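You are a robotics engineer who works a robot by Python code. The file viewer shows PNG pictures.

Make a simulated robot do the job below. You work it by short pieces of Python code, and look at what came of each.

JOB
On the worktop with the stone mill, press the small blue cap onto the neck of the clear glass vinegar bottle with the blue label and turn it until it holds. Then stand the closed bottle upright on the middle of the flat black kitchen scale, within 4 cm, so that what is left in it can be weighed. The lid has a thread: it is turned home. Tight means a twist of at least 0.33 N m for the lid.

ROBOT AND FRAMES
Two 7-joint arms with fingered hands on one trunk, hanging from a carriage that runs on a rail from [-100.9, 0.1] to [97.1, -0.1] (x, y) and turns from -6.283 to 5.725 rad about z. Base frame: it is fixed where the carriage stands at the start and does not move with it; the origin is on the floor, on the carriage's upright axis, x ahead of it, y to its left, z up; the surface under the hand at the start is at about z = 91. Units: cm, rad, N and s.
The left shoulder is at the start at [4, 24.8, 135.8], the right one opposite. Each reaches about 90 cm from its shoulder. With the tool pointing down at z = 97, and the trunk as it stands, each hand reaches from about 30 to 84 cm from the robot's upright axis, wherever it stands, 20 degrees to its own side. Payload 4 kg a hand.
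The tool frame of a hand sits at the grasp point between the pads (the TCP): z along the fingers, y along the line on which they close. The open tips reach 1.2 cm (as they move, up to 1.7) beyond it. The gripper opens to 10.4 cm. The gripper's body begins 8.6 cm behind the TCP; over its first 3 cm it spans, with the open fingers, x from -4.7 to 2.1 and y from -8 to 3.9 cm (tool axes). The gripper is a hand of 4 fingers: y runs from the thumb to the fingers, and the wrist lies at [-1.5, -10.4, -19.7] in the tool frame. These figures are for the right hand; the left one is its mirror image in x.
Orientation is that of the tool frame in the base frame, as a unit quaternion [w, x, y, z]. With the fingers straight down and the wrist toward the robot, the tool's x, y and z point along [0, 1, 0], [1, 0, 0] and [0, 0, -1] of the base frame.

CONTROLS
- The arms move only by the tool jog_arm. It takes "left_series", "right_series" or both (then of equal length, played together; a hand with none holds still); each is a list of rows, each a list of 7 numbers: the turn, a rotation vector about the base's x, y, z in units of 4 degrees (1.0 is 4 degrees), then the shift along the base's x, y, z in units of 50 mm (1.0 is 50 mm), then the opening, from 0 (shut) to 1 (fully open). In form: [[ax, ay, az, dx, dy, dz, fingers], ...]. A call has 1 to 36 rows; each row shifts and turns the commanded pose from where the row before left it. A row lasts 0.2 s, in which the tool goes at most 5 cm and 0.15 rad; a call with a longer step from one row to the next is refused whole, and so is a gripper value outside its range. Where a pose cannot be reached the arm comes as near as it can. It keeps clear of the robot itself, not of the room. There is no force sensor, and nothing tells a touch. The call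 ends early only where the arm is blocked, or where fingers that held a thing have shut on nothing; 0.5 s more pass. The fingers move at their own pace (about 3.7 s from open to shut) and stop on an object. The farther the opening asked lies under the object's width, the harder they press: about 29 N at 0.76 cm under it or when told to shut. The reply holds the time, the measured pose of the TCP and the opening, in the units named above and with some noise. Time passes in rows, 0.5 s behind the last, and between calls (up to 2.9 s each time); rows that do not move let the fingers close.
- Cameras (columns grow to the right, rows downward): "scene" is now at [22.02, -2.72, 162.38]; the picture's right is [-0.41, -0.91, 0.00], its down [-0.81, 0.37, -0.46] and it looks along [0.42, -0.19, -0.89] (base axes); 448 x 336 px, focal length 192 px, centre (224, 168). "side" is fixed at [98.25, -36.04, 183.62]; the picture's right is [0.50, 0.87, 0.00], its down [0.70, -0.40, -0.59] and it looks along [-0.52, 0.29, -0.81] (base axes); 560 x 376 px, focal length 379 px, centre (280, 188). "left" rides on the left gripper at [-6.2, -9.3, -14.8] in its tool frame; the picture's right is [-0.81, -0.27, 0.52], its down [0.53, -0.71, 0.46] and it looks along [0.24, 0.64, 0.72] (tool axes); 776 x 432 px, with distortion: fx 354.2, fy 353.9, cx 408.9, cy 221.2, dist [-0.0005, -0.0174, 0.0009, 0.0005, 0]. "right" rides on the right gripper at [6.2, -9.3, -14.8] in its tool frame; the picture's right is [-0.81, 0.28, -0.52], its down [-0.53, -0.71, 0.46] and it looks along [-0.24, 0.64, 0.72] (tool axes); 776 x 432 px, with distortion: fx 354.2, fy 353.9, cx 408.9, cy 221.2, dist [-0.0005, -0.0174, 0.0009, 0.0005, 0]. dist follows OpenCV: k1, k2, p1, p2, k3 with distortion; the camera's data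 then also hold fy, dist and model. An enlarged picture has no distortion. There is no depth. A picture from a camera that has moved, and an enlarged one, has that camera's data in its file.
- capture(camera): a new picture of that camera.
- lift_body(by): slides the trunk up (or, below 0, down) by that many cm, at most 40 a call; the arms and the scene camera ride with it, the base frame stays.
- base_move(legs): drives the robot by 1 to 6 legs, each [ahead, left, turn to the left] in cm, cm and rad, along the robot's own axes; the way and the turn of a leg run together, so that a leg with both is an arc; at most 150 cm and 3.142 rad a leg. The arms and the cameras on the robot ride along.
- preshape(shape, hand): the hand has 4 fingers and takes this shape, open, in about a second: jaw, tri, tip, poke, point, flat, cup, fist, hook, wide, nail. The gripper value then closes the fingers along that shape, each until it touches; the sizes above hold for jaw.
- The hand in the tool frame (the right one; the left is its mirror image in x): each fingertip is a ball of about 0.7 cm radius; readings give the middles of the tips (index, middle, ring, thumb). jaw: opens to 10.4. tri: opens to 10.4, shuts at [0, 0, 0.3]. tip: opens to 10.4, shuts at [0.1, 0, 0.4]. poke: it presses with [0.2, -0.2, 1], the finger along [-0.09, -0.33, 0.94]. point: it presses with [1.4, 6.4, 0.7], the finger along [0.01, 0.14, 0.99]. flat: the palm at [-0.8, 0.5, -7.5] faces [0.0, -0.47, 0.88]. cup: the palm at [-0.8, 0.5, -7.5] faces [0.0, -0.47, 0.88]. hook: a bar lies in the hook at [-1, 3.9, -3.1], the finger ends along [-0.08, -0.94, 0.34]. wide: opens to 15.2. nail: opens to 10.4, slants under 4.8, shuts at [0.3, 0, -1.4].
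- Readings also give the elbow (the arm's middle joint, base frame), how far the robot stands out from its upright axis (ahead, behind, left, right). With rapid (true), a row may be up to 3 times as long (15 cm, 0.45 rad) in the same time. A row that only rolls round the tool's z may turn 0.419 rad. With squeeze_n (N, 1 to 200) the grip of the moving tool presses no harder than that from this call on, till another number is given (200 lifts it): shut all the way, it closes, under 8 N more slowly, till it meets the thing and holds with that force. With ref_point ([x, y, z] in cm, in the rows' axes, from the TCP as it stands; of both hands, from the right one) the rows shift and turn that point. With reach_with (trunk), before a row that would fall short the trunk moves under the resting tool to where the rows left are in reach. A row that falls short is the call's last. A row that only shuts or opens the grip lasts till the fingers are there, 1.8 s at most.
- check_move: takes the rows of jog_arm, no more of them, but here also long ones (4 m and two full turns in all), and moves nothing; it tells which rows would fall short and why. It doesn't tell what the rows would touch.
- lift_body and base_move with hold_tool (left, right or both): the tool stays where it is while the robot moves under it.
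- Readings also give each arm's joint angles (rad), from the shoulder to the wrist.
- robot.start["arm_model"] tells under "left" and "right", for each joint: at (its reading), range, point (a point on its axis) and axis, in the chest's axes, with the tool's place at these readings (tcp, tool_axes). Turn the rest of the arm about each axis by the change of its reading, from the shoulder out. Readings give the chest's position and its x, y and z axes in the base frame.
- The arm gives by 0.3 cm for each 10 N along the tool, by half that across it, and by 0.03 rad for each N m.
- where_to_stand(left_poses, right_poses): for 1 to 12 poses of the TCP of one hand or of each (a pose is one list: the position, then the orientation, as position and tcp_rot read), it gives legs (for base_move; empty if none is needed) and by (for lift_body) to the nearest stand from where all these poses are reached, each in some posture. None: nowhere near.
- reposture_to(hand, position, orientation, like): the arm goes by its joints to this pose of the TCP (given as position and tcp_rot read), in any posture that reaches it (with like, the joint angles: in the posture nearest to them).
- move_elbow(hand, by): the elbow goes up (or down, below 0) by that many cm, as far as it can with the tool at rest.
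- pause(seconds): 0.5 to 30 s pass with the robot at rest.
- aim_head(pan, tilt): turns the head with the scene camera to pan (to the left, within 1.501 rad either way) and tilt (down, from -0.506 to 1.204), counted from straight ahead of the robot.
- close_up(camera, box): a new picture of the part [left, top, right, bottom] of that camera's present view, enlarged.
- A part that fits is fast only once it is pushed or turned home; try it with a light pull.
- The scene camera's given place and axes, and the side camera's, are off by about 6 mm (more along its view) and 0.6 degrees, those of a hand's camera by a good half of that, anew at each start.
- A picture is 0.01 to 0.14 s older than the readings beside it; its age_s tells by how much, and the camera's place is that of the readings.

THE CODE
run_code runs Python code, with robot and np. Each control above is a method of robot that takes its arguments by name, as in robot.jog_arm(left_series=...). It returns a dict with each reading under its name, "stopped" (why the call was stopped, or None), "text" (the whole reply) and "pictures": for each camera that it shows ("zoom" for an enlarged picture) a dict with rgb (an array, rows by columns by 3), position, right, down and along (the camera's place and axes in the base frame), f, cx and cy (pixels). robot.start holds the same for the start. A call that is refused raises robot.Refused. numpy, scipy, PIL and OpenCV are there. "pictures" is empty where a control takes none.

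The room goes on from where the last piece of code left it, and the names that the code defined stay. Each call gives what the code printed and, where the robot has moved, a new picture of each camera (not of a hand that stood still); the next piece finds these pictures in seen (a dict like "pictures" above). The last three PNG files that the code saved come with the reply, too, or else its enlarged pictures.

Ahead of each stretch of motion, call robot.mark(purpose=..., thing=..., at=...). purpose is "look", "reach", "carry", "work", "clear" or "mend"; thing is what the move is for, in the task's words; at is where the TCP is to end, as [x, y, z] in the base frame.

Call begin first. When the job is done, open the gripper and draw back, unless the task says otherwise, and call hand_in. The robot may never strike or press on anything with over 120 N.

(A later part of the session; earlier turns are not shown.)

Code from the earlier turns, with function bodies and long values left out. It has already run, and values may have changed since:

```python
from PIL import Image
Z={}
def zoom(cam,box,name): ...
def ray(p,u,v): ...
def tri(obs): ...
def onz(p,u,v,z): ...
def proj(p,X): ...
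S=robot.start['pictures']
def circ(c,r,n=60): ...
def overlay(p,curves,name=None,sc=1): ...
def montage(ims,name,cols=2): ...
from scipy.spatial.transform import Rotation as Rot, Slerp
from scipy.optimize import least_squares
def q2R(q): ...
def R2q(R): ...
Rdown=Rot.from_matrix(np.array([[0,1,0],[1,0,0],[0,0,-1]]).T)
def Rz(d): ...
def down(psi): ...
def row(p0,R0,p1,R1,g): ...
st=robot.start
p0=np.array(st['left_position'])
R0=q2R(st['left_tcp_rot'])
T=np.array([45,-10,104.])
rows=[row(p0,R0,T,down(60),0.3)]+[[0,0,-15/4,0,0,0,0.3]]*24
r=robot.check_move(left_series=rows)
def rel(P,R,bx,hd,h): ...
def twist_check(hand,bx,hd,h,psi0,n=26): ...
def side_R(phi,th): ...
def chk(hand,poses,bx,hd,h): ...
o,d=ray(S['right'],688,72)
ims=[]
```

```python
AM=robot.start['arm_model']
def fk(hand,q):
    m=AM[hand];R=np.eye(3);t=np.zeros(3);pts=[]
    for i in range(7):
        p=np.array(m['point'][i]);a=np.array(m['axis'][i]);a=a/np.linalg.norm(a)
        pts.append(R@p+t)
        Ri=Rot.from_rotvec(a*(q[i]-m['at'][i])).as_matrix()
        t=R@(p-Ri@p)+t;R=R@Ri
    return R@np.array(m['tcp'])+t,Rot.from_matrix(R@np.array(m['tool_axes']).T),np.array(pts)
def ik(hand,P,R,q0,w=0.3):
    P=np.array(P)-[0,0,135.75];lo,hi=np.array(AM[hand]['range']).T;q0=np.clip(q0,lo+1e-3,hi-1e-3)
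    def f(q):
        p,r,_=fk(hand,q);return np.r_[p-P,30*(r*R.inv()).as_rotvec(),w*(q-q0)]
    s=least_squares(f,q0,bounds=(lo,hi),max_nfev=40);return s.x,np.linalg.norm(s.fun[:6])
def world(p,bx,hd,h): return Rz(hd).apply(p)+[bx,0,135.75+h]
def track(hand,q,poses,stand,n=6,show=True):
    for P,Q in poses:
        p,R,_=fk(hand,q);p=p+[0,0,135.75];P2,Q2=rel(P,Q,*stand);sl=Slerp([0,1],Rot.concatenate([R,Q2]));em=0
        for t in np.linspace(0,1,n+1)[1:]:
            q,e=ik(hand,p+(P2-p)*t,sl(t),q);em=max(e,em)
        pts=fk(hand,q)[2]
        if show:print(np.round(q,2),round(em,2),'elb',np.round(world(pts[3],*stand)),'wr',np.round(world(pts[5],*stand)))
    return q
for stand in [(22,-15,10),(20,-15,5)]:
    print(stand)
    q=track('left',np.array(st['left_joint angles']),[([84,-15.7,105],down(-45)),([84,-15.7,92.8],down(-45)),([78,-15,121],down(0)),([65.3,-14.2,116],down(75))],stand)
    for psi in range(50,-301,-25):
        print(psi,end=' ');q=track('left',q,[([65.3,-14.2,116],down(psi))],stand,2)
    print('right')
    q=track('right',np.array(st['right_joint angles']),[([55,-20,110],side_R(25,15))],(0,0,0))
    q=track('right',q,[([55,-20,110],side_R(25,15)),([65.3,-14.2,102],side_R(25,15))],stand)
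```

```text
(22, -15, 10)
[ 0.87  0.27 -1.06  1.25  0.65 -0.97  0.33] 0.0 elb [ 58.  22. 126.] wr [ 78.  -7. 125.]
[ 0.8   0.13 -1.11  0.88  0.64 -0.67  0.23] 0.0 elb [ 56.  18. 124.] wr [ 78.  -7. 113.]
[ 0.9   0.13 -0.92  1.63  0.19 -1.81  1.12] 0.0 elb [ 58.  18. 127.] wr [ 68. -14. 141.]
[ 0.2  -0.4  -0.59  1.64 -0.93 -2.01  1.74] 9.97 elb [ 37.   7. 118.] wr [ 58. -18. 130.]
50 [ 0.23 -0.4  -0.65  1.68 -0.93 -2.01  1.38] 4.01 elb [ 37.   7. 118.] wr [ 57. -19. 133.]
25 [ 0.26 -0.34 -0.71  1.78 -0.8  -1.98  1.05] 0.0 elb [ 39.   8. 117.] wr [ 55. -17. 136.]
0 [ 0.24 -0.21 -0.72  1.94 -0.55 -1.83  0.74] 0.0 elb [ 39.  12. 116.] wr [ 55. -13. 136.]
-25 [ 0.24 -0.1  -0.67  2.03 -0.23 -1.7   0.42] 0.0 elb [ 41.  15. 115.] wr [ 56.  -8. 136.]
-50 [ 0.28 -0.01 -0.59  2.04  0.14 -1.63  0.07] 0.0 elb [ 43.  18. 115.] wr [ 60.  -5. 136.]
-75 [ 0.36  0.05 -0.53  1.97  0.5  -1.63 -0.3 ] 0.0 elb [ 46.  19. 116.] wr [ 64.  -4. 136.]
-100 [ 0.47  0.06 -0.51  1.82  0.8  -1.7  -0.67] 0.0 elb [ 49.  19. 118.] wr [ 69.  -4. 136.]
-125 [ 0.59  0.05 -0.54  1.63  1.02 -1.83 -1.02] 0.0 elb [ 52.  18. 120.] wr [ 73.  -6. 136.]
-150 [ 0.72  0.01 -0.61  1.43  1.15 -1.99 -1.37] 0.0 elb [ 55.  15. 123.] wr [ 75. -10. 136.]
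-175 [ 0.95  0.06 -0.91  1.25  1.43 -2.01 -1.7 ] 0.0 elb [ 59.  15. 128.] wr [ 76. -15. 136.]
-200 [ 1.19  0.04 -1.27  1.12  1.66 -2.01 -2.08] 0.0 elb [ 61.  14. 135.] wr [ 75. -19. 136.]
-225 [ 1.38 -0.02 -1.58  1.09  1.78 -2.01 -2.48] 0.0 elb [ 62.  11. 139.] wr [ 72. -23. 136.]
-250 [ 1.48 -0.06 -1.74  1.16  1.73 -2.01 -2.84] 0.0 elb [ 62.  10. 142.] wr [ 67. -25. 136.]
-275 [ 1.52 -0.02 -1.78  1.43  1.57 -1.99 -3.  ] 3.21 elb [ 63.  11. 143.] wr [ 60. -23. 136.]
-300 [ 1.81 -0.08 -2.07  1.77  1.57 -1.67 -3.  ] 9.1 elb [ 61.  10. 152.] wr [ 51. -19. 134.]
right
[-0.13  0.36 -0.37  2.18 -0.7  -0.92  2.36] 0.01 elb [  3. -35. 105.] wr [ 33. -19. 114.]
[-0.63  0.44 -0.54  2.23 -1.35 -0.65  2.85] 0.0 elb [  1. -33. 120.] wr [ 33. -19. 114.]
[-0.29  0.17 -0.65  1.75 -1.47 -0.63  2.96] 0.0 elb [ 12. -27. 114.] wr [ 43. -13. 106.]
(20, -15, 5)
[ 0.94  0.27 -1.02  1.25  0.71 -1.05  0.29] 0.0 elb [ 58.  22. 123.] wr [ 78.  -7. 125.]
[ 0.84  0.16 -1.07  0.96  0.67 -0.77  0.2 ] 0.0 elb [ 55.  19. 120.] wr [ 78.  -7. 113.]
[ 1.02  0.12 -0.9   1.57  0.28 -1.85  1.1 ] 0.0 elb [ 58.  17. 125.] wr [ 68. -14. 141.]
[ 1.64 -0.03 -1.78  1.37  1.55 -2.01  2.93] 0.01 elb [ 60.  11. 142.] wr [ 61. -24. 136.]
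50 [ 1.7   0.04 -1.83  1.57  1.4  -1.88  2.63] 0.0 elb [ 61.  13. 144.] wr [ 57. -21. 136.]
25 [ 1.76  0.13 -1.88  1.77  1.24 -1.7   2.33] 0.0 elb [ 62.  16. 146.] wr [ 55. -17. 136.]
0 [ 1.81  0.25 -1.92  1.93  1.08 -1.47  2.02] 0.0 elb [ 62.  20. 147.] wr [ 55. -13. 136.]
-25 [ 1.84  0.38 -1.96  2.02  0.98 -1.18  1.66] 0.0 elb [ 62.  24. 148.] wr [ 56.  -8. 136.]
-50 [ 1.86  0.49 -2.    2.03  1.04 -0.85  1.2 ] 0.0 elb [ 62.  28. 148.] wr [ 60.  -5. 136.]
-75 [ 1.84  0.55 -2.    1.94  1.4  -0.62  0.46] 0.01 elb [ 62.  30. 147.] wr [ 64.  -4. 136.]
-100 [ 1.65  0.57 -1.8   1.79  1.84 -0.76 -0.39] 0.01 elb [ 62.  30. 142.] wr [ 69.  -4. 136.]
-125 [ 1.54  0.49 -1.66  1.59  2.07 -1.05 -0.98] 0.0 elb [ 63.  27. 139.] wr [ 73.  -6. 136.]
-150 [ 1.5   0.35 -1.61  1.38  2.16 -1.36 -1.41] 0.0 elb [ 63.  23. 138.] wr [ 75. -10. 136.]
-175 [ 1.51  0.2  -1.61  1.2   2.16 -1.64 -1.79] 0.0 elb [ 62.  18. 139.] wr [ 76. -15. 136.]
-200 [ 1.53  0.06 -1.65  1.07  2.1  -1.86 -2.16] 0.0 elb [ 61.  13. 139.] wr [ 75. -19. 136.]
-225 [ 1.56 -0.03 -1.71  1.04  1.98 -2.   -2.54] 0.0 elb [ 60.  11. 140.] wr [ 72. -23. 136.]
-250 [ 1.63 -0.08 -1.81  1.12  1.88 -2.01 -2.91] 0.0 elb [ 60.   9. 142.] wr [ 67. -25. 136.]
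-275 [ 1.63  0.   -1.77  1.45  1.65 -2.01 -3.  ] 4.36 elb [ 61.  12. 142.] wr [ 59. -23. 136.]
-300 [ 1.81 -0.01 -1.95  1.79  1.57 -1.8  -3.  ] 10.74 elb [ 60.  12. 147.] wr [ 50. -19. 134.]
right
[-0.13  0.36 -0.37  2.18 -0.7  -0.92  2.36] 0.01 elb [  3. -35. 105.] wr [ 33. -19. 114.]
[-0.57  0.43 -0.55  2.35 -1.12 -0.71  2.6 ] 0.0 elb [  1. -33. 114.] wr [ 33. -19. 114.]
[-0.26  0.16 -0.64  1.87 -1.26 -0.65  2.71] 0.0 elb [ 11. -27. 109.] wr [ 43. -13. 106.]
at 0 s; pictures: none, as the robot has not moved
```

```python
robot.mark(purpose='look',thing='room above the worktop with the stone mill',at=list(st['right_position']))
r=robot.aim_head(pan=-0.95,tilt=0.55);last=r
H1=r['pictures']['scene']
print(r['text'])
Image.fromarray(H1['rgb']).resize((896,672)).save('h.png')
```

```text
Traceback (most recent call last):
  File "code10", line 4, in <module>
    H1=r['pictures']['scene']
       ~~~~~~~~~~~~~^^^^^^^^^
KeyError: 'scene'
at 1 s; pictures: scene, side
```

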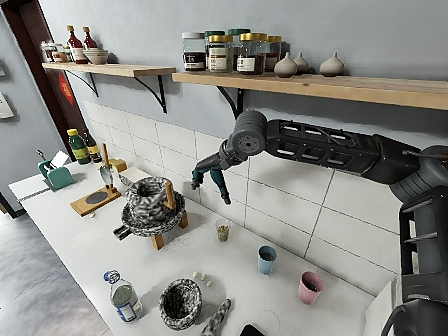

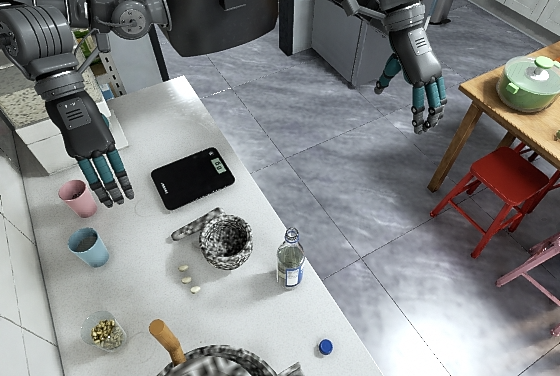

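```python
print(r['text'])
H1=seen['scene'];print({k:v for k,v in H1.items() if k!='rgb'})
def ony(p,u,v,y):
    o,d=ray(p,u,v);return o+d*(y-o[1])/d[1]
print('far bracket bottom',ony(H1,165,113,-69.5),'top',ony(H1,160,76,-69.5))
print('near bracket top',ony(H1,242,90,-69.5))
print('shelf back edge',ony(H1,446,80,-69.5),ony(H1,360,77,-69.5),ony(H1,175,67,-69.5))
for z in [157,158,159,160]:
    print(z,'front top',onz(H1,172,73,z),onz(H1,446,94,z),onz(H1,133,70,z))
print('dispenser',onz(H1,364,312,91),ony(H1,364,312,-63),ony(H1,393,281,-63),ony(H1,393,281,-46))
zoom('scene',[150,20,448,200],'shelf');zoom('scene',[320,240,448,336],'disp');
```

```text
time: 1.4
left_position: [63.07, 8.77, 136.41]
left_tcp_rot: [0.0, 0.707, 0.707, 0.0]
left_grip_width: 10.36
left_shape: jaw
left_fingertips: [[-0.59, 5.71, 0.37], [1.04, 5.91, 0.38], [2.83, 6.04, -0.03], [-0.03, -5.88, 0.19]]
left_joint angles: [1.443, 0.283, -0.789, 1.45, 0.738, -1.857, 0.735]
left_elbow: [35.91, 31.98, 133.47]
right_position: [49.52, -40.49, 133.89]
right_tcp_rot: [0.0, 0.707, 0.707, 0.0]
right_grip_width: 10.34
right_shape: jaw
right_fingertips: [[0.57, 5.86, 0.25], [-1.12, 5.93, 0.34], [-2.86, 5.93, 0.01], [0.07, -5.91, 0.21]]
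right_joint angles: [0.002, 1.915, 0.305, 1.955, 1.703, -1.134, 0.515]
right_elbow: [6.97, -55.39, 147.51]
trunk travel left (down, up): [-48.0, 28.3]
robot x, y, heading: [-0.28, 0.24, -0.002]
stands out: [70.6, 9.4, 39.8, 62.9]
chest position: [0.04, 0.07, 135.75]
chest axes: [[1.0, 0.0, 0.0], [0.0, 1.0, 0.0], [0.0, 0.0, 1.0]]
head pan, tilt: [-0.949, 0.552]
{'position': array([ 21.52,  -7.7 , 166.86]), 'right': array([-0.813, -0.583,  0.   ]), 'down': array([-0.305,  0.426, -0.852]), 'along': array([ 0.496, -0.692, -0.524]), 'f': 191.7, 'cx': 224.0, 'cy': 168.0, 'age_s': 0.041}
far bracket bottom [102.641 -69.5   139.655] top [101.95  -69.5   156.718]
near bracket top [ 58.05  -69.5   154.944]
shelf back edge [  9.455 -69.5   161.598] [ 24.563 -69.5   161.204] [ 91.115 -69.5   160.802]
157 front top [105.475 -79.808 157.   ] [  4.989 -85.04  157.   ] [137.04  -78.209 157.   ]
158 front top [ 96.96  -72.495 158.   ] [  6.665 -77.196 158.   ] [125.324 -71.058 158.   ]
159 front top [ 88.446 -65.181 159.   ] [  8.342 -69.352 159.   ] [113.608 -63.907 159.   ]
160 front top [ 79.931 -57.868 160.   ] [ 10.018 -61.508 160.   ] [101.892 -56.756 160.   ]
dispenser [  0.216 -59.698  91.   ] [ -1.137 -63.     86.183] [ -1.673 -63.    107.428] [  5.457 -46.    125.698]
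at 1 s; pictures: shelf.png, disp.png
```

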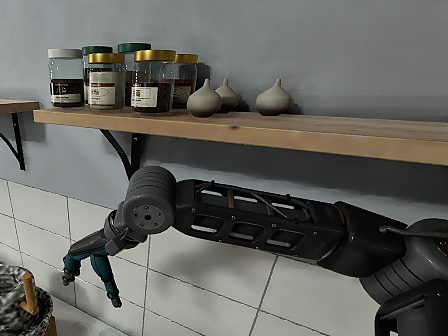

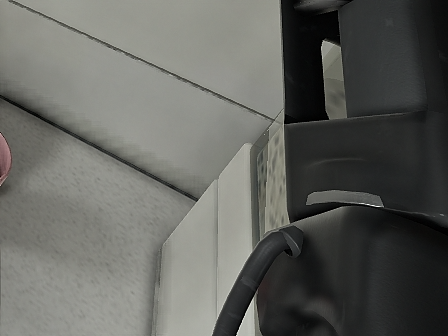

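```python
from scipy.interpolate import PchipInterpolate if False else None
```

```text
Traceback (most recent call last):
  File "code12", line 2
    from scipy.interpolate import PchipInterpolate if False else None
                                                   ^^
SyntaxError: invalid syntax
at 1 s; pictures: none, as the robot has not moved
```

```python
from scipy.interpolate import PchipInterpolator
cmd={h:[np.array(st[h+'_position'],float),Rdown,1.0] for h in ['left','right']}
def ease(n):
    v=np.minimum(1,np.minimum(np.arange(n)+1,n-np.arange(n))/min(3,max(1,n/2)));return np.cumsum(v)/v.sum()
def rows_from(hand,fn,n):
    p,R,g=cmd[hand];rows=[]
    for t in ease(n):
        P,Q,G=fn(min(1,t));rows.append(row(p,R,P,Q,G));p,R,g=np.array(P,float),Q,G
    return rows,[p,R,g]
def line(hand,P,Q=None,G=None,via=None):
    p,R,g=cmd[hand];Q=R if Q is None else Q;G=g if G is None else G
    sl=Slerp([0,1],Rot.concatenate([R,Q]))
    ts=[0]+[v[0] for v in (via or [])]+[1];ps=[p]+[v[1] for v in (via or [])]+[P]
    f=PchipInterpolator(ts,np.array(ps,float))
    return lambda t:(f(t),sl(t),G)
def show(r):
    print('t',r['time'],'stopped',r['stopped'],'base',r['robot x, y, heading'],'chest',r['chest position'])
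    for h in ['left','right']:
        dR=np.degrees((q2R(r[h+'_tcp_rot'])*cmd[h][1].inv()).as_rotvec())
        print(h,r[h+'_position'],'dP',np.array(r[h+'_position'])-cmd[h][0],'dR',dR,'w',r[h+'_grip_width'],'\n   q',r[h+'_joint angles'],'elb',r[h+'_elbow'],'\n   tips',r[h+'_fingertips'])
def go(n,left=None,right=None,check=False,**kw):
    global last
    a={};ends={}
    for h,fn in [('left',left),('right',right)]:
        if fn is not None: a[h+'_series'],ends[h]=rows_from(h,fn,n)
    if check:
        for k,v in a.items():
            v=np.array(v);print(k,'max rot',np.radians(4*np.linalg.norm(v[:,:3],axis=1).max()),'max step',5*np.linalg.norm(v[:,3:6],axis=1).max())
        print(robot.check_move(**a)['text']);return
    last=robot.jog_arm(**a,**kw);cmd.update(ends);show(last);return last
RB=side_R(10,10)
fnR=line('right',[56.5,-15.8,108],RB,via=[(0.5,[57,-24,121])])
go(18,right=fnR,check=True)
track('right',np.array(st['right_joint angles']),[fnR(t)[:2] for t in np.linspace(0.1,1,10)],(0,0,0),2);
```

```text
right_series max rot 0.11795816842692708 max step 3.2184763486449484
right hand would fall short: row 12, 13, 14, 15, 16, 17, 18 (row 12: joint 1, 7 at its end (1 is at the shoulder); short by 1.1 cm and 0.07 rad; another posture of the arm reaches the last pose; with reach_with the robot looks for a place from which the rows are in reach)
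right fingertips at the last pose, as now bent (base frame): [[57.9, -21.4, 108.6], [57.8, -21.5, 106.9], [57.1, -21.6, 105.3], [55.7, -9.9, 108.0]]
[-0.08  1.93  0.3   2.05  1.56 -0.97  0.84] 0.0 elb [  8. -55. 148.] wr [ 39. -39. 150.]
[-0.2   1.97  0.33  2.13  1.32 -0.83  1.25] 0.0 elb [ 10. -54. 148.] wr [ 39. -36. 146.]
[-0.39  1.99  0.42  2.2   0.99 -0.8   1.72] 0.0 elb [ 12. -54. 148.] wr [ 39. -32. 141.]
[-0.62  2.03  0.54  2.25  0.66 -0.87  2.17] 0.0 elb [ 15. -53. 147.] wr [ 39. -29. 137.]
[-0.83  2.09  0.64  2.28  0.39 -1.02  2.56] 0.0 elb [ 19. -52. 146.] wr [ 38. -26. 132.]
[-1.03  2.19  0.71  2.29  0.21 -1.22  2.89] 0.0 elb [ 23. -50. 144.] wr [ 36. -22. 127.]
[-1.15  2.23  0.79  2.28  0.18 -1.34  3.  ] 3.09 elb [ 25. -49. 143.] wr [ 36. -20. 126.]
[-1.15  2.21  0.84  2.29  0.25 -1.36  3.  ] 9.19 elb [ 24. -50. 142.] wr [ 36. -20. 127.]
[-1.15  2.18  0.87  2.29  0.3  -1.36  3.  ] 15.2 elb [ 23. -50. 142.] wr [ 36. -21. 128.]
[-1.15  2.11  0.89  2.3   0.34 -1.34  3.  ] 21.06 elb [ 22. -51. 142.] wr [ 36. -22. 128.]
at 1 s; pictures: scene, side
```

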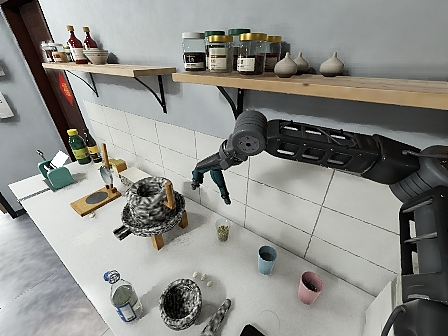

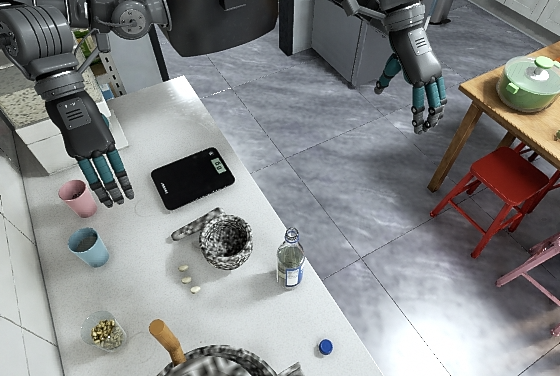

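```python
q0=np.array(st['right_joint angles'])
for P,seed in [([56,-16,112],[0.1,0.5,-0.7,2.0,1.9,0.8,-0.4]),([56,-16,112],[0.2,0.7,-1.0,2.0,1.5,0.8,-0.4]),([54,-17,114],[0.1,0.5,-0.7,2.0,1.9,0.8,-0.4])]:
    q1,e=ik('right',P,RB,np.array(seed));print(q1,e)
    for t in np.linspace(0,1,9):
        p,R,pts=fk('right',q0+(q1-q0)*t);p=p+[0,0,135.75];pts=pts+[0,0,135.75]
        print(' tcp',np.round(p),'fing',np.round(p+R.apply([-1,7,1])),'th',np.round(p+R.apply([0,-6.8,1])),'cam',np.round(p+R.apply([6.2,-9.3,-14.8])),'wr',np.round(pts[5]),'elb',np.round(pts[3]))
    q=q1
    for s in [(0,0,10),(11,-7,10),(22,-15,10)]: q=track('right',q,[(P,RB)],s)
    q=track('right',q,[([65.3,-14.2,102.5],RB)],s)
```

```text
[ 0.04   0.196 -0.587  2.033  2.073  1.234 -0.567] 0.0027653746953901414
 tcp [ 50. -40. 134.] fing [ 57. -41. 133.] th [ 43. -40. 133.] cam [ 40. -34. 149.] wr [ 39. -42. 154.] elb [  7. -55. 148.]
 tcp [ 53. -37. 129.] fing [ 60. -37. 129.] th [ 46. -38. 127.] cam [ 41. -37. 143.] wr [ 40. -46. 146.] elb [  7. -57. 141.]
 tcp [ 55. -34. 127.] fing [ 62. -34. 128.] th [ 50. -34. 123.] cam [ 41. -37. 137.] wr [ 40. -46. 137.] elb [  7. -57. 133.]
 tcp [ 58. -31. 125.] fing [ 64. -31. 128.] th [ 52. -29. 121.] cam [ 41. -36. 132.] wr [ 41. -45. 129.] elb [  7. -56. 126.]
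 tcp [ 59. -29. 124.] fing [ 65. -31. 127.] th [ 55. -26. 119.] cam [ 41. -33. 127.] wr [ 40. -40. 122.] elb [  7. -53. 119.]
 tcp [ 60. -27. 122.] fing [ 65. -31. 125.] th [ 57. -22. 118.] cam [ 42. -28. 123.] wr [ 40. -34. 116.] elb [  8. -48. 114.]
 tcp [ 60. -25. 119.] fing [ 64. -30. 121.] th [ 58. -19. 116.] cam [ 42. -22. 120.] wr [ 39. -26. 113.] elb [  8. -43. 109.]
 tcp [ 59. -21. 115.] fing [ 62. -28. 116.] th [ 58. -15. 114.] cam [ 42. -16. 120.] wr [ 37. -18. 112.] elb [  8. -37. 106.]
 tcp [ 56. -16. 112.] fing [ 58. -23. 111.] th [ 56.  -9. 112.] cam [ 41.  -9. 121.] wr [ 35.  -9. 114.] elb [  8. -29. 104.]
[-0.    0.22 -0.62  1.8   1.94  1.15 -0.27] 0.0 elb [  6. -30. 114.] wr [ 35.  -9. 114.]
[-0.19  0.28 -0.77  1.98  1.82  1.19 -0.25] 0.0 elb [  7. -31. 114.] wr [ 35.  -9. 114.]
[-0.35  0.39 -0.92  2.11  1.67  1.2  -0.19] 0.0 elb [  8. -32. 116.] wr [ 35.  -9. 114.]
[-0.11  0.18 -0.91  1.61  1.67  1.12  0.02] 0.0 elb [ 17. -28. 113.] wr [ 44.  -7. 104.]
[ 0.093  0.268 -0.647  2.033  2.117  1.306 -0.524] 0.00421826787812374
 tcp [ 50. -40. 134.] fing [ 57. -41. 133.] th [ 43. -40. 133.] cam [ 40. -34. 149.] wr [ 39. -42. 154.] elb [  7. -55. 148.]
 tcp [ 53. -37. 130.] fing [ 60. -37. 130.] th [ 46. -38. 127.] cam [ 41. -37. 144.] wr [ 40. -45. 146.] elb [  7. -57. 141.]
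 tcp [ 56. -34. 127.] fing [ 63. -34. 129.] th [ 50. -34. 124.] cam [ 41. -37. 138.] wr [ 40. -46. 138.] elb [  7. -57. 134.]
 tcp [ 58. -31. 126.] fing [ 64. -32. 128.] th [ 53. -29. 121.] cam [ 41. -36. 132.] wr [ 41. -45. 130.] elb [  7. -56. 127.]
 tcp [ 59. -29. 124.] fing [ 65. -31. 128.] th [ 55. -26. 120.] cam [ 42. -33. 127.] wr [ 41. -40. 122.] elb [  8. -53. 120.]
 tcp [ 60. -27. 122.] fing [ 65. -31. 126.] th [ 57. -22. 119.] cam [ 42. -28. 123.] wr [ 40. -34. 117.] elb [  8. -49. 115.]
 tcp [ 60. -25. 119.] fing [ 64. -31. 121.] th [ 58. -19. 117.] cam [ 42. -22. 121.] wr [ 39. -26. 113.] elb [  9. -44. 110.]
 tcp [ 59. -21. 116.] fing [ 62. -28. 116.] th [ 58. -15. 114.] cam [ 42. -16. 120.] wr [ 37. -18. 112.] elb [  9. -38. 106.]
 tcp [ 56. -16. 112.] fing [ 58. -23. 111.] th [ 56.  -9. 112.] cam [ 41.  -9. 121.] wr [ 35.  -9. 114.] elb [  9. -32. 104.]
[ 0.05  0.28 -0.69  1.8   2.    1.22 -0.24] 0.0 elb [  8. -32. 114.] wr [ 35.  -9. 114.]
[-0.12  0.33 -0.84  1.98  1.87  1.26 -0.23] 0.0 elb [  9. -33. 114.] wr [ 35.  -9. 114.]
[-0.28  0.43 -0.99  2.11  1.72  1.28 -0.18] 0.0 elb [ 10. -34. 116.] wr [ 35.  -9. 114.]
[-0.06  0.22 -0.97  1.61  1.73  1.18  0.02] 0.0 elb [ 18. -29. 113.] wr [ 44.  -7. 104.]
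[ 0.003  0.227 -0.579  2.14   2.094  1.266 -0.621] 0.003259774102363991
 tcp [ 50. -40. 134.] fing [ 57. -41. 133.] th [ 43. -40. 133.] cam [ 40. -34. 149.] wr [ 39. -42. 154.] elb [  7. -55. 148.]
 tcp [ 52. -37. 129.] fing [ 60. -36. 129.] th [ 46. -37. 127.] cam [ 40. -36. 143.] wr [ 40. -45. 146.] elb [  7. -57. 141.]
 tcp [ 55. -33. 126.] fing [ 62. -32. 128.] th [ 49. -33. 123.] cam [ 40. -36. 137.] wr [ 40. -46. 137.] elb [  7. -57. 133.]
 tcp [ 57. -29. 125.] fing [ 63. -29. 128.] th [ 52. -28. 121.] cam [ 40. -35. 132.] wr [ 40. -44. 129.] elb [  7. -56. 126.]
 tcp [ 58. -27. 125.] fing [ 64. -29. 128.] th [ 54. -24. 120.] cam [ 40. -31. 127.] wr [ 39. -39. 122.] elb [  7. -53. 120.]
 tcp [ 58. -25. 123.] fing [ 64. -29. 127.] th [ 55. -21. 119.] cam [ 40. -27. 124.] wr [ 38. -33. 117.] elb [  7. -49. 114.]
 tcp [ 58. -24. 121.] fing [ 62. -29. 123.] th [ 56. -18. 118.] cam [ 40. -21. 122.] wr [ 37. -26. 114.] elb [  7. -44. 109.]
 tcp [ 57. -21. 118.] fing [ 60. -28. 118.] th [ 56. -15. 116.] cam [ 40. -16. 122.] wr [ 35. -18. 114.] elb [  7. -37. 106.]
 tcp [ 54. -17. 114.] fing [ 56. -24. 113.] th [ 54. -10. 114.] cam [ 39. -10. 123.] wr [ 33. -10. 116.] elb [  7. -30. 104.]
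[-0.06  0.26 -0.61  1.92  1.97  1.17 -0.33] 0.0 elb [  5. -31. 114.] wr [ 33. -10. 116.]
[-0.24  0.32 -0.76  2.09  1.83  1.2  -0.29] 0.0 elb [  6. -33. 115.] wr [ 33. -10. 116.]
[-0.41  0.44 -0.92  2.21  1.66  1.21 -0.22] 0.0 elb [  7. -34. 117.] wr [ 33. -10. 116.]
[-0.11  0.18 -0.9   1.61  1.67  1.11  0.01] 0.0 elb [ 17. -28. 113.] wr [ 44.  -7. 104.]
at 1 s; pictures: none, as the robot has not moved
```

```python
print('mill top centre',tri([(S['right'],427,122),(Z['scene_m'],232,63)]),tri([(S['right'],427,122),(H1,148,188)]))
for bx,P in [(12,[55,-16,111]),(16,[55,-16,111]),(20,[55,-16,111])]:
    P=np.array(P,float)
    q1,e=ik('right',P-[bx,0,0],RB,np.array([-0.1,0.7,-1.0,2.2,1.7,1.2,-0.4]));print(bx,q1,e)
    for t in np.linspace(0,1,9):
        p,R,pts=fk('right',q0+(q1-q0)*t);p=p+[bx,0,135.75];pts=pts+[bx,0,135.75]
        print(' tcp',np.round(p),'fing',np.round(p+R.apply([-1,7,1])),'th',np.round(p+R.apply([0,-6.8,1])),'cam',np.round(p+R.apply([6.2,-9.3,-14.8])),'wr',np.round(pts[5]),'elb',np.round(pts[3]))
```

```text
mill top centre (array([ 83.888, -41.071, 118.564]), [1.07, 1.07]) (array([ 84.515, -41.083, 118.616]), [0.69, 0.69])
12 [-0.158  0.449 -0.82   2.314  1.932  1.478 -0.419] 0.0018289867291426197
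 tcp [ 62. -40. 134.] fing [ 69. -41. 133.] th [ 55. -40. 133.] cam [ 52. -34. 149.] wr [ 51. -42. 154.] elb [ 19. -55. 148.]
 tcp [ 64. -36. 127.] fing [ 71. -36. 127.] th [ 58. -37. 125.] cam [ 52. -35. 142.] wr [ 52. -44. 144.] elb [ 19. -57. 141.]
 tcp [ 66. -31. 123.] fing [ 73. -31. 124.] th [ 59. -32. 120.] cam [ 52. -35. 135.] wr [ 52. -44. 135.] elb [ 19. -57. 135.]
 tcp [ 66. -26. 120.] fing [ 73. -26. 123.] th [ 61. -26. 116.] cam [ 50. -32. 128.] wr [ 50. -41. 126.] elb [ 19. -57. 129.]
 tcp [ 66. -23. 119.] fing [ 72. -24. 122.] th [ 61. -21. 115.] cam [ 49. -28. 123.] wr [ 48. -37. 119.] elb [ 18. -55. 123.]
 tcp [ 65. -21. 118.] fing [ 70. -24. 121.] th [ 61. -16. 114.] cam [ 47. -24. 120.] wr [ 45. -30. 114.] elb [ 17. -51. 117.]
 tcp [ 63. -19. 116.] fing [ 68. -24. 118.] th [ 60. -14. 114.] cam [ 44. -19. 118.] wr [ 41. -23. 111.] elb [ 16. -47. 112.]
 tcp [ 60. -18. 114.] fing [ 63. -24. 114.] th [ 58. -12. 112.] cam [ 42. -14. 118.] wr [ 38. -16. 111.] elb [ 15. -42. 108.]
 tcp [ 55. -16. 111.] fing [ 57. -23. 110.] th [ 55.  -9. 111.] cam [ 40.  -9. 120.] wr [ 34.  -9. 113.] elb [ 13. -37. 106.]
16 [-0.247  0.491 -0.875  2.38   1.841  1.516 -0.389] 0.0014738661434802495
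 tcp [ 66. -40. 134.] fing [ 73. -41. 133.] th [ 59. -40. 133.] cam [ 56. -34. 149.] wr [ 55. -42. 154.] elb [ 23. -55. 148.]
 tcp [ 68. -36. 126.] fing [ 75. -36. 126.] th [ 61. -37. 125.] cam [ 56. -35. 141.] wr [ 56. -44. 144.] elb [ 23. -57. 142.]
 tcp [ 69. -31. 121.] fing [ 76. -30. 122.] th [ 63. -31. 118.] cam [ 55. -34. 133.] wr [ 55. -43. 134.] elb [ 23. -57. 135.]
 tcp [ 69. -25. 118.] fing [ 76. -25. 120.] th [ 63. -25. 114.] cam [ 53. -32. 127.] wr [ 54. -41. 125.] elb [ 22. -57. 129.]
 tcp [ 68. -21. 117.] fing [ 74. -23. 120.] th [ 63. -19. 112.] cam [ 51. -27. 122.] wr [ 51. -36. 118.] elb [ 21. -55. 123.]
 tcp [ 66. -19. 116.] fing [ 72. -22. 119.] th [ 62. -15. 112.] cam [ 48. -23. 119.] wr [ 47. -29. 113.] elb [ 20. -52. 118.]
 tcp [ 64. -18. 115.] fing [ 69. -23. 117.] th [ 61. -12. 112.] cam [ 45. -18. 117.] wr [ 42. -22. 110.] elb [ 18. -48. 113.]
 tcp [ 60. -17. 113.] fing [ 64. -23. 114.] th [ 58. -11. 112.] cam [ 43. -13. 118.] wr [ 38. -15. 110.] elb [ 17. -43. 109.]
 tcp [ 55. -16. 111.] fing [ 57. -23. 110.] th [ 55.  -9. 111.] cam [ 40.  -9. 120.] wr [ 34.  -9. 113.] elb [ 15. -38. 106.]
20 [-0.33   0.536 -0.941  2.432  1.74   1.559 -0.35 ] 0.0013581226829750383
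 tcp [ 70. -40. 134.] fing [ 77. -41. 133.] th [ 63. -40. 133.] cam [ 60. -34. 149.] wr [ 59. -42. 154.] elb [ 27. -55. 148.]
 tcp [ 72. -36. 126.] fing [ 79. -36. 125.] th [ 65. -37. 124.] cam [ 60. -35. 140.] wr [ 60. -44. 143.] elb [ 27. -57. 142.]
 tcp [ 72. -30. 120.] fing [ 79. -30. 120.] th [ 66. -31. 117.] cam [ 59. -34. 132.] wr [ 59. -43. 133.] elb [ 27. -57. 135.]
 tcp [ 71. -25. 116.] fing [ 78. -24. 118.] th [ 66. -24. 112.] cam [ 56. -31. 125.] wr [ 57. -40. 123.] elb [ 26. -57. 129.]
 tcp [ 70. -20. 114.] fing [ 76. -21. 117.] th [ 65. -18. 110.] cam [ 53. -27. 120.] wr [ 53. -35. 116.] elb [ 25. -55. 124.]
 tcp [ 67. -17. 114.] fing [ 73. -20. 117.] th [ 63. -14. 110.] cam [ 50. -22. 117.] wr [ 48. -29. 111.] elb [ 23. -52. 118.]
 tcp [ 64. -16. 114.] fing [ 69. -21. 116.] th [ 61. -11. 111.] cam [ 46. -17. 116.] wr [ 43. -22. 109.] elb [ 21. -49. 114.]
 tcp [ 60. -16. 113.] fing [ 64. -22. 113.] th [ 59. -10. 111.] cam [ 43. -12. 117.] wr [ 38. -15. 110.] elb [ 19. -44. 110.]
 tcp [ 55. -16. 111.] fing [ 57. -23. 110.] th [ 55.  -9. 111.] cam [ 40.  -9. 120.] wr [ 34.  -9. 113.] elb [ 16. -39. 108.]
at 1 s; pictures: none, as the robot has not moved
```

```python
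def ik_el(hand,P,R,q0,ez):
    P=np.array(P)-[0,0,135.75];lo,hi=np.array(AM[hand]['range']).T
    def f(q):
        p,r,pts=fk(hand,q);return np.r_[p-P,30*(r*R.inv()).as_rotvec(),0.3*(pts[3][2]+135.75-ez)]
    s=least_squares(f,q0,bounds=(lo,hi),max_nfev=60);return s.x,np.linalg.norm(s.fun)
HP=np.array([[0.6,6,0.3],[-2.8,6,0],[0,-6,0.2],[-4.7,6,-6],[2,6,-6],[-4.7,0,-9],[0,-7,-8],[-4.7,-6,-13]])
def dbox(p,lo,hi): return np.linalg.norm(np.maximum(0,np.maximum(np.array(lo)-p,p-np.array(hi))),axis=-1)
def dcyl(p,c,r,top): return np.hypot(np.maximum(0,np.linalg.norm(p[...,:2]-c,axis=-1)-r),np.maximum(0,p[...,2]-top))
for P in [[54,-16,113],[56,-16,116],[58,-16,119],[60,-16,122]]:
  for ez in [108,114,120,126]:
    q1,e=ik_el('right',P,RB,np.array([0.1,0.6,-1.0,2.0,2.1,1.4,-0.4]),ez);D=[]
    for t in np.linspace(0,1,21):
        p,R,pts=fk('right',q0+(q1-q0)*t);p=p+[0,0,135.75];pts=pts+[0,0,135.75];hp=p+R.apply(HP)
        D.append([dbox(pts[3],[-25,-65,91],[0,-44,127]),min(dcyl(hp,[65.3,-14.2],1.6,114.2).min(),dcyl(hp,[65.3,-14.2],3.3,107).min()),dcyl(hp,[73.8,-43.7],1.5,125).min()])
    print(P,ez,q1,round(e,2),'elb',np.round(pts[3]),'min d disp/bottle/handle',np.min(D,0))
```

```text
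[54, -16, 113] 108 [ 0.293  0.505 -0.904  2.107  2.277  1.574 -0.38 ] 0.0 elb [ 14. -38. 108.] min d disp/bottle/handle [ 8.056  7.839 12.845]
[54, -16, 113] 114 [ 0.622  0.656 -1.241  2.107  2.491  1.775 -0.168] 0.0 elb [ 21. -42. 114.] min d disp/bottle/handle [ 9.076  7.599 12.118]
[54, -16, 113] 120 [ 0.943  0.698 -1.568  2.107  2.701  1.898  0.042] 0.0 elb [ 26. -43. 120.] min d disp/bottle/handle [ 9.755  7.49  11.645]
[54, -16, 113] 126 [ 1.172  0.68  -1.804  2.108  2.862  1.954  0.208] 0.45 elb [ 29. -43. 125.] min d disp/bottle/handle [10.178  7.661 11.732]
[56, -16, 116] 108 [ 0.335  0.459 -0.841  2.105  2.318  1.558 -0.47 ] 0.0 elb [ 16. -37. 108.] min d disp/bottle/handle [ 8.18   7.617 13.173]
[56, -16, 116] 114 [ 0.634  0.627 -1.149  2.105  2.523  1.747 -0.256] 0.0 elb [ 22. -42. 114.] min d disp/bottle/handle [ 9.102  7.756 12.421]
[56, -16, 116] 120 [ 0.932  0.693 -1.454  2.105  2.72   1.861 -0.052] 0.0 elb [ 26. -43. 120.] min d disp/bottle/handle [ 9.791  7.896 11.895]
[56, -16, 116] 126 [ 1.147  0.696 -1.677  2.106  2.862  1.911  0.102] 0.5 elb [ 28. -43. 124.] min d disp/bottle/handle [10.188  8.116 11.925]
[58, -16, 119] 108 [ 0.376  0.402 -0.774  2.092  2.351  1.538 -0.564] 0.0 elb [ 17. -36. 108.] min d disp/bottle/handle [ 8.354  8.109 13.233]
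[58, -16, 119] 114 [ 0.65   0.588 -1.06   2.092  2.554  1.72  -0.344] 0.0 elb [ 22. -41. 114.] min d disp/bottle/handle [ 9.137  8.349 12.628]
[58, -16, 119] 120 [ 0.928  0.675 -1.346  2.092  2.743  1.826 -0.143] 0.0 elb [ 26. -43. 120.] min d disp/bottle/handle [ 9.821  8.569 12.099]
[58, -16, 119] 126 [ 1.115  0.696 -1.543  2.092  2.862  1.869 -0.006] 0.63 elb [ 28. -43. 124.] min d disp/bottle/handle [10.185  8.725 12.083]
[60, -16, 122] 108 [ 0.414  0.328 -0.7    2.066  2.372  1.51  -0.664] 0.0 elb [ 19. -33. 108.] min d disp/bottle/handle [ 8.381  9.054 12.96 ]
[60, -16, 122] 114 [ 0.671  0.539 -0.974  2.066  2.579  1.692 -0.434] 0.0 elb [ 23. -39. 114.] min d disp/bottle/handle [ 9.196  9.054 12.749]
[60, -16, 122] 120 [ 0.929  0.647 -1.244  2.066  2.766  1.793 -0.232] 0.0 elb [ 27. -42. 120.] min d disp/bottle/handle [ 9.85   9.054 12.281]
[60, -16, 122] 126 [ 1.084  0.678 -1.411  2.066  2.862  1.829 -0.114] 0.81 elb [ 28. -43. 123.] min d disp/bottle/handle [10.172  9.076 12.199]
at 1 s; pictures: none, as the robot has not moved
```

```python
q=q0.copy();Q={}
for ez in range(145,117,-3):
    q,e=ik_el('right',st['right_position'],Rdown,q,ez);el=fk('right',q)[2][3]+[0,0,135.75];Q[ez]=q
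    print(ez,q,round(e,2),np.round(el),dbox(el,[-25,-65,91],[0,-44,127]).round(1))
for ez in [130,124]:
  for RB in [side_R(10,10),side_R(20,15)]:
    print('from',ez)
    fnR=line('right',[56.5,-15.8,110],RB,via=[(0.5,[57,-24,121])])
    q=track('right',Q[ez],[fnR(t)[:2] for t in np.linspace(0.2,1,5)],(0,0,0),3)
    for s in [(0,0,10),(22,-15,10)]: q=track('right',q,[fnR(1)[:2]],s)
    q=track('right',q,[([65.3,-14.2,102.5],RB)],s)
```

```text
145 [-0.11   1.829  0.465  1.955  1.635 -1.218  0.523] 0.0 [  8. -56. 145.] 19.6
142 [-0.417  1.742  0.83   1.955  1.559 -1.319  0.526] 0.0 [  9. -56. 142.] 17.5
139 [-1.11   1.7    1.581  1.955  1.483 -1.42   0.521] 0.0 [ 10. -57. 139.] 15.9
136 [-1.152  1.696  1.626  1.959  1.479 -1.422  0.52 ] 0.85 [ 10. -57. 139.] 15.7
133 [-1.152  1.69   1.625  1.964  1.479 -1.418  0.519] 1.73 [ 10. -57. 139.] 15.6
130 [-1.152  1.685  1.624  1.968  1.479 -1.414  0.519] 2.62 [ 10. -57. 139.] 15.4
127 [-1.152  1.68   1.624  1.972  1.479 -1.411  0.518] 3.51 [ 10. -57. 139.] 15.3
124 [-1.152  1.674  1.623  1.977  1.479 -1.407  0.517] 4.4 [ 10. -57. 138.] 15.1
121 [-1.152  1.669  1.622  1.981  1.478 -1.404  0.517] 5.29 [ 10. -57. 138.] 14.9
118 [-1.152  1.663  1.621  1.985  1.478 -1.4    0.516] 6.18 [  9. -57. 138.] 14.8
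from 130
[-1.15  1.73  1.41  2.13  1.19 -1.12  1.14] 0.0 elb [ 12. -56. 139.] wr [ 39. -36. 145.]
[-1.15  1.85  1.14  2.25  0.65 -1.02  1.94] 0.0 elb [ 15. -55. 139.] wr [ 39. -29. 136.]
[-1.15  2.11  0.85  2.29  0.2  -1.24  2.78] 0.0 elb [ 22. -51. 142.] wr [ 36. -22. 128.]
[-1.15  2.21  0.85  2.29  0.25 -1.37  3.  ] 8.66 elb [ 24. -49. 143.] wr [ 36. -20. 127.]
[-1.15  2.12  0.92  2.31  0.35 -1.37  3.  ] 20.04 elb [ 22. -51. 142.] wr [ 36. -21. 129.]
[-1.15  2.08  0.77  2.27  0.31 -1.19  3.  ] 25.23 elb [ 21. -52. 151.] wr [ 37. -25. 135.]
[-0.36  0.35 -0.9   2.04 -1.5  -1.17  3.  ] 17.06 elb [  8. -31. 116.] wr [ 35.  -9. 112.]
[-0.28  0.04 -0.69  1.69 -1.57 -0.91  3.  ] 2.12 elb [ 13. -23. 114.] wr [ 44.  -8. 107.]
from 130
[-1.15  1.74  1.41  2.11  1.24 -1.12  1.08] 0.0 elb [ 12. -56. 139.] wr [ 40. -36. 146.]
[-1.15  1.84  1.17  2.21  0.78 -0.97  1.81] 0.0 elb [ 15. -55. 139.] wr [ 39. -30. 137.]
[-1.15  2.04  0.9   2.28  0.28 -1.08  2.62] 0.0 elb [ 20. -53. 141.] wr [ 37. -24. 129.]
[-1.15  2.19  0.82  2.28  0.22 -1.25  3.  ] 5.63 elb [ 24. -50. 142.] wr [ 36. -21. 126.]
[-1.15  2.11  0.88  2.3   0.33 -1.23  3.  ] 16.13 elb [ 22. -51. 142.] wr [ 36. -22. 128.]
[-1.15  2.1   0.73  2.24  0.31 -1.08  3.  ] 21.42 elb [ 22. -52. 151.] wr [ 37. -25. 134.]
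[-0.46  0.39 -0.77  2.15 -1.38 -0.91  2.83] 18.34 elb [  5. -32. 117.] wr [ 35. -13. 114.]
[-0.21  0.21 -0.77  1.74 -1.41 -0.84  2.97] 0.0 elb [ 14. -28. 114.] wr [ 43. -11. 106.]
from 124
[-1.15  1.73  1.41  2.13  1.19 -1.12  1.14] 0.0 elb [ 12. -56. 139.] wr [ 39. -36. 145.]
[-1.15  1.85  1.14  2.25  0.65 -1.02  1.94] 0.0 elb [ 15. -55. 139.] wr [ 39. -29. 136.]
[-1.15  2.11  0.85  2.29  0.2  -1.24  2.78] 0.0 elb [ 22. -51. 142.] wr [ 36. -22. 128.]
[-1.15  2.21  0.85  2.29  0.25 -1.37  3.  ] 8.66 elb [ 24. -49. 143.] wr [ 36. -20. 127.]
[-1.15  2.12  0.92  2.31  0.35 -1.37  3.  ] 20.04 elb [ 22. -51. 142.] wr [ 36. -21. 129.]
[-1.15  2.08  0.77  2.27  0.31 -1.19  3.  ] 25.23 elb [ 21. -52. 151.] wr [ 37. -25. 135.]
[-0.36  0.35 -0.9   2.04 -1.5  -1.17  3.  ] 17.06 elb [  8. -31. 116.] wr [ 35.  -9. 112.]
[-0.28  0.04 -0.69  1.69 -1.57 -0.91  3.  ] 2.12 elb [ 13. -23. 114.] wr [ 44.  -8. 107.]
from 124
[-1.15  1.74  1.41  2.11  1.24 -1.12  1.08] 0.0 elb [ 12. -56. 139.] wr [ 40. -36. 146.]
[-1.15  1.84  1.17  2.21  0.78 -0.97  1.81] 0.0 elb [ 15. -55. 139.] wr [ 39. -30. 137.]
[-1.15  2.04  0.9   2.28  0.28 -1.08  2.62] 0.0 elb [ 20. -53. 141.] wr [ 37. -24. 129.]
[-1.15  2.19  0.82  2.28  0.22 -1.25  3.  ] 5.63 elb [ 24. -50. 142.] wr [ 36. -21. 126.]
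[-1.15  2.11  0.88  2.3   0.33 -1.23  3.  ] 16.13 elb [ 22. -51. 142.] wr [ 36. -22. 128.]
[-1.15  2.1   0.73  2.24  0.31 -1.08  3.  ] 21.42 elb [ 22. -52. 151.] wr [ 37. -25. 134.]
[-0.46  0.39 -0.77  2.15 -1.38 -0.91  2.83] 18.34 elb [  5. -32. 117.] wr [ 35. -13. 114.]
[-0.21  0.21 -0.77  1.74 -1.41 -0.84  2.97] 0.0 elb [ 14. -28. 114.] wr [ 43. -11. 106.]
at 1 s; pictures: none, as the robot has not moved
```

```python
RB=side_R(10,10)
for bx in [5,7]:
 for P in [[52,-16.5,114],[53,-16.5,117],[55,-16,119]]:
    ez=114
    q1,e=ik_el('right',np.array(P)-[bx,0,0],RB,np.array([0.1,0.6,-1.0,2.0,2.1,1.4,-0.4]),ez);D=[]
    for t in np.linspace(0,1,21):
        p,R,pts=fk('right',q0+(q1-q0)*t);p=p+[bx,0,135.75];pts=pts+[bx,0,135.75];hp=p+R.apply(HP)
        D.append([dbox(pts[3],[-25,-65,91],[0,-44,127]),min(dcyl(hp,[65.3,-14.2],1.6,114.2).min(),dcyl(hp,[65.3,-14.2],3.3,107).min()),dcyl(hp,[73.8,-43.7],1.5,125).min(),dcyl(hp,[84.2,-41],9.5,119.5).min(),dcyl(pts[3],[17.8,-55.5],4.5,103),69.5+pts[3][1]])
    print(bx,P,ez,q1,round(e,2),'elb',np.round(pts[3]),'min d disp/bottle/handle/mill/cup/wall',np.min(D,0))
```

```text
5 [52, -16.5, 114] 114 [ 0.565  0.726 -1.317  2.306  2.401  1.916 -0.185] 0.0 elb [ 24. -44. 114.] min d disp/bottle/handle/mill/cup/wall [13.689  8.688 11.474 14.15  13.421 12.239]
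5 [53, -16.5, 117] 114 [ 0.572  0.708 -1.233  2.34   2.432  1.912 -0.273] 0.0 elb [ 24. -44. 114.] min d disp/bottle/handle/mill/cup/wall [13.728 10.063 12.02  15.512 13.631 12.243]
5 [55, -16, 119] 114 [ 0.603  0.668 -1.172  2.315  2.474  1.895 -0.331] 0.0 elb [ 25. -43. 114.] min d disp/bottle/handle/mill/cup/wall [13.796 10.258 12.232 15.484 13.973 12.24 ]
7 [52, -16.5, 114] 114 [ 0.557  0.738 -1.359  2.349  2.368  1.96  -0.182] 0.0 elb [ 25. -44. 114.] min d disp/bottle/handle/mill/cup/wall [15.573  8.329 10.131 13.234 13.739 12.236]
7 [53, -16.5, 117] 114 [ 0.563  0.721 -1.273  2.386  2.399  1.956 -0.271] 0.0 elb [ 26. -44. 114.] min d disp/bottle/handle/mill/cup/wall [15.617  9.891 10.528 14.16  13.926 12.239]
7 [55, -16, 119] 114 [ 0.594  0.682 -1.208  2.365  2.445  1.94  -0.33 ] 0.0 elb [ 27. -43. 114.] min d disp/bottle/handle/mill/cup/wall [15.697 10.217 10.795 14.8   14.339 12.242]
at 1 s; pictures: none, as the robot has not moved
```

```python
def sync(r,hands=('left','right')):
    for h in hands: cmd[h][0]=np.array(r[h+'_position'],float);cmd[h][1]=q2R(r[h+'_tcp_rot'])
P=np.array([53,-16.3,114.])
robot.mark(purpose='reach',thing='clear glass vinegar bottle with the blue label',at=P.tolist())
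r=robot.base_move(legs=[[6,0,0]]);sync(r);show(r)
assert r['stopped'] is None
q1,e=ik_el('right',P-[r['chest position'][0],0,0],RB,np.array([0.1,0.6,-1.0,2.0,2.1,1.4,-0.4]),111);print(q1,e)
r=robot.reposture_to(hand='right',position=P.tolist(),orientation=R2q(RB),like=q1.tolist());cmd['right'][:2]=[P,RB];show(r);last=r
```

```text
t 2.6 stopped None base [6.02, -0.31, 0.003] chest [6.03, 0.11, 135.77]
left [68.99, 8.71, 136.55] dP [0. 0. 0.] dR [0. 0. 0.] w 10.38 
   q [1.443, 0.283, -0.789, 1.45, 0.738, -1.857, 0.735] elb [41.63, 31.71, 133.71] 
   tips [[-0.59, 5.71, 0.37], [1.04, 5.91, 0.38], [2.83, 6.04, -0.03], [-0.03, -5.88, 0.19]]
right [55.41, -40.33, 133.96] dP [0. 0. 0.] dR [0. 0. 0.] w 10.34 
   q [0.002, 1.915, 0.305, 1.955, 1.703, -1.134, 0.515] elb [12.91, -55.0, 147.51] 
   tips [[0.57, 5.86, 0.25], [-1.12, 5.93, 0.34], [-2.86, 5.93, 0.01], [0.07, -5.91, 0.21]]
[ 0.382  0.669 -1.148  2.303  2.293  1.819 -0.29 ] 3.5777460722469458e-12
t 6.6 stopped None base [6.04, -0.31, 0.003] chest [6.04, 0.12, 135.75]
left [69.0, 8.72, 136.52] dP [ 0.01  0.01 -0.03] dR [0. 0. 0.] w 10.38 
   q [1.443, 0.283, -0.789, 1.45, 0.738, -1.857, 0.735] elb [41.85, 31.77, 133.79] 
   tips [[-0.59, 5.71, 0.37], [1.04, 5.91, 0.38], [2.83, 6.04, -0.03], [-0.03, -5.88, 0.19]]
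right [52.9, -16.19, 114.05] dP [-0.1   0.11  0.05] dR [-0.049  0.34   0.02 ] w 10.35 
   q [0.394, 0.672, -1.157, 2.302, -0.84, -1.826, 2.852] elb [21.59, -42.84, 111.43] 
   tips [[0.57, 5.86, 0.25], [-1.12, 5.93, 0.34], [-2.86, 5.93, 0.01], [0.07, -5.91, 0.21]]
at 7 s; pictures: scene, right, left, side
```

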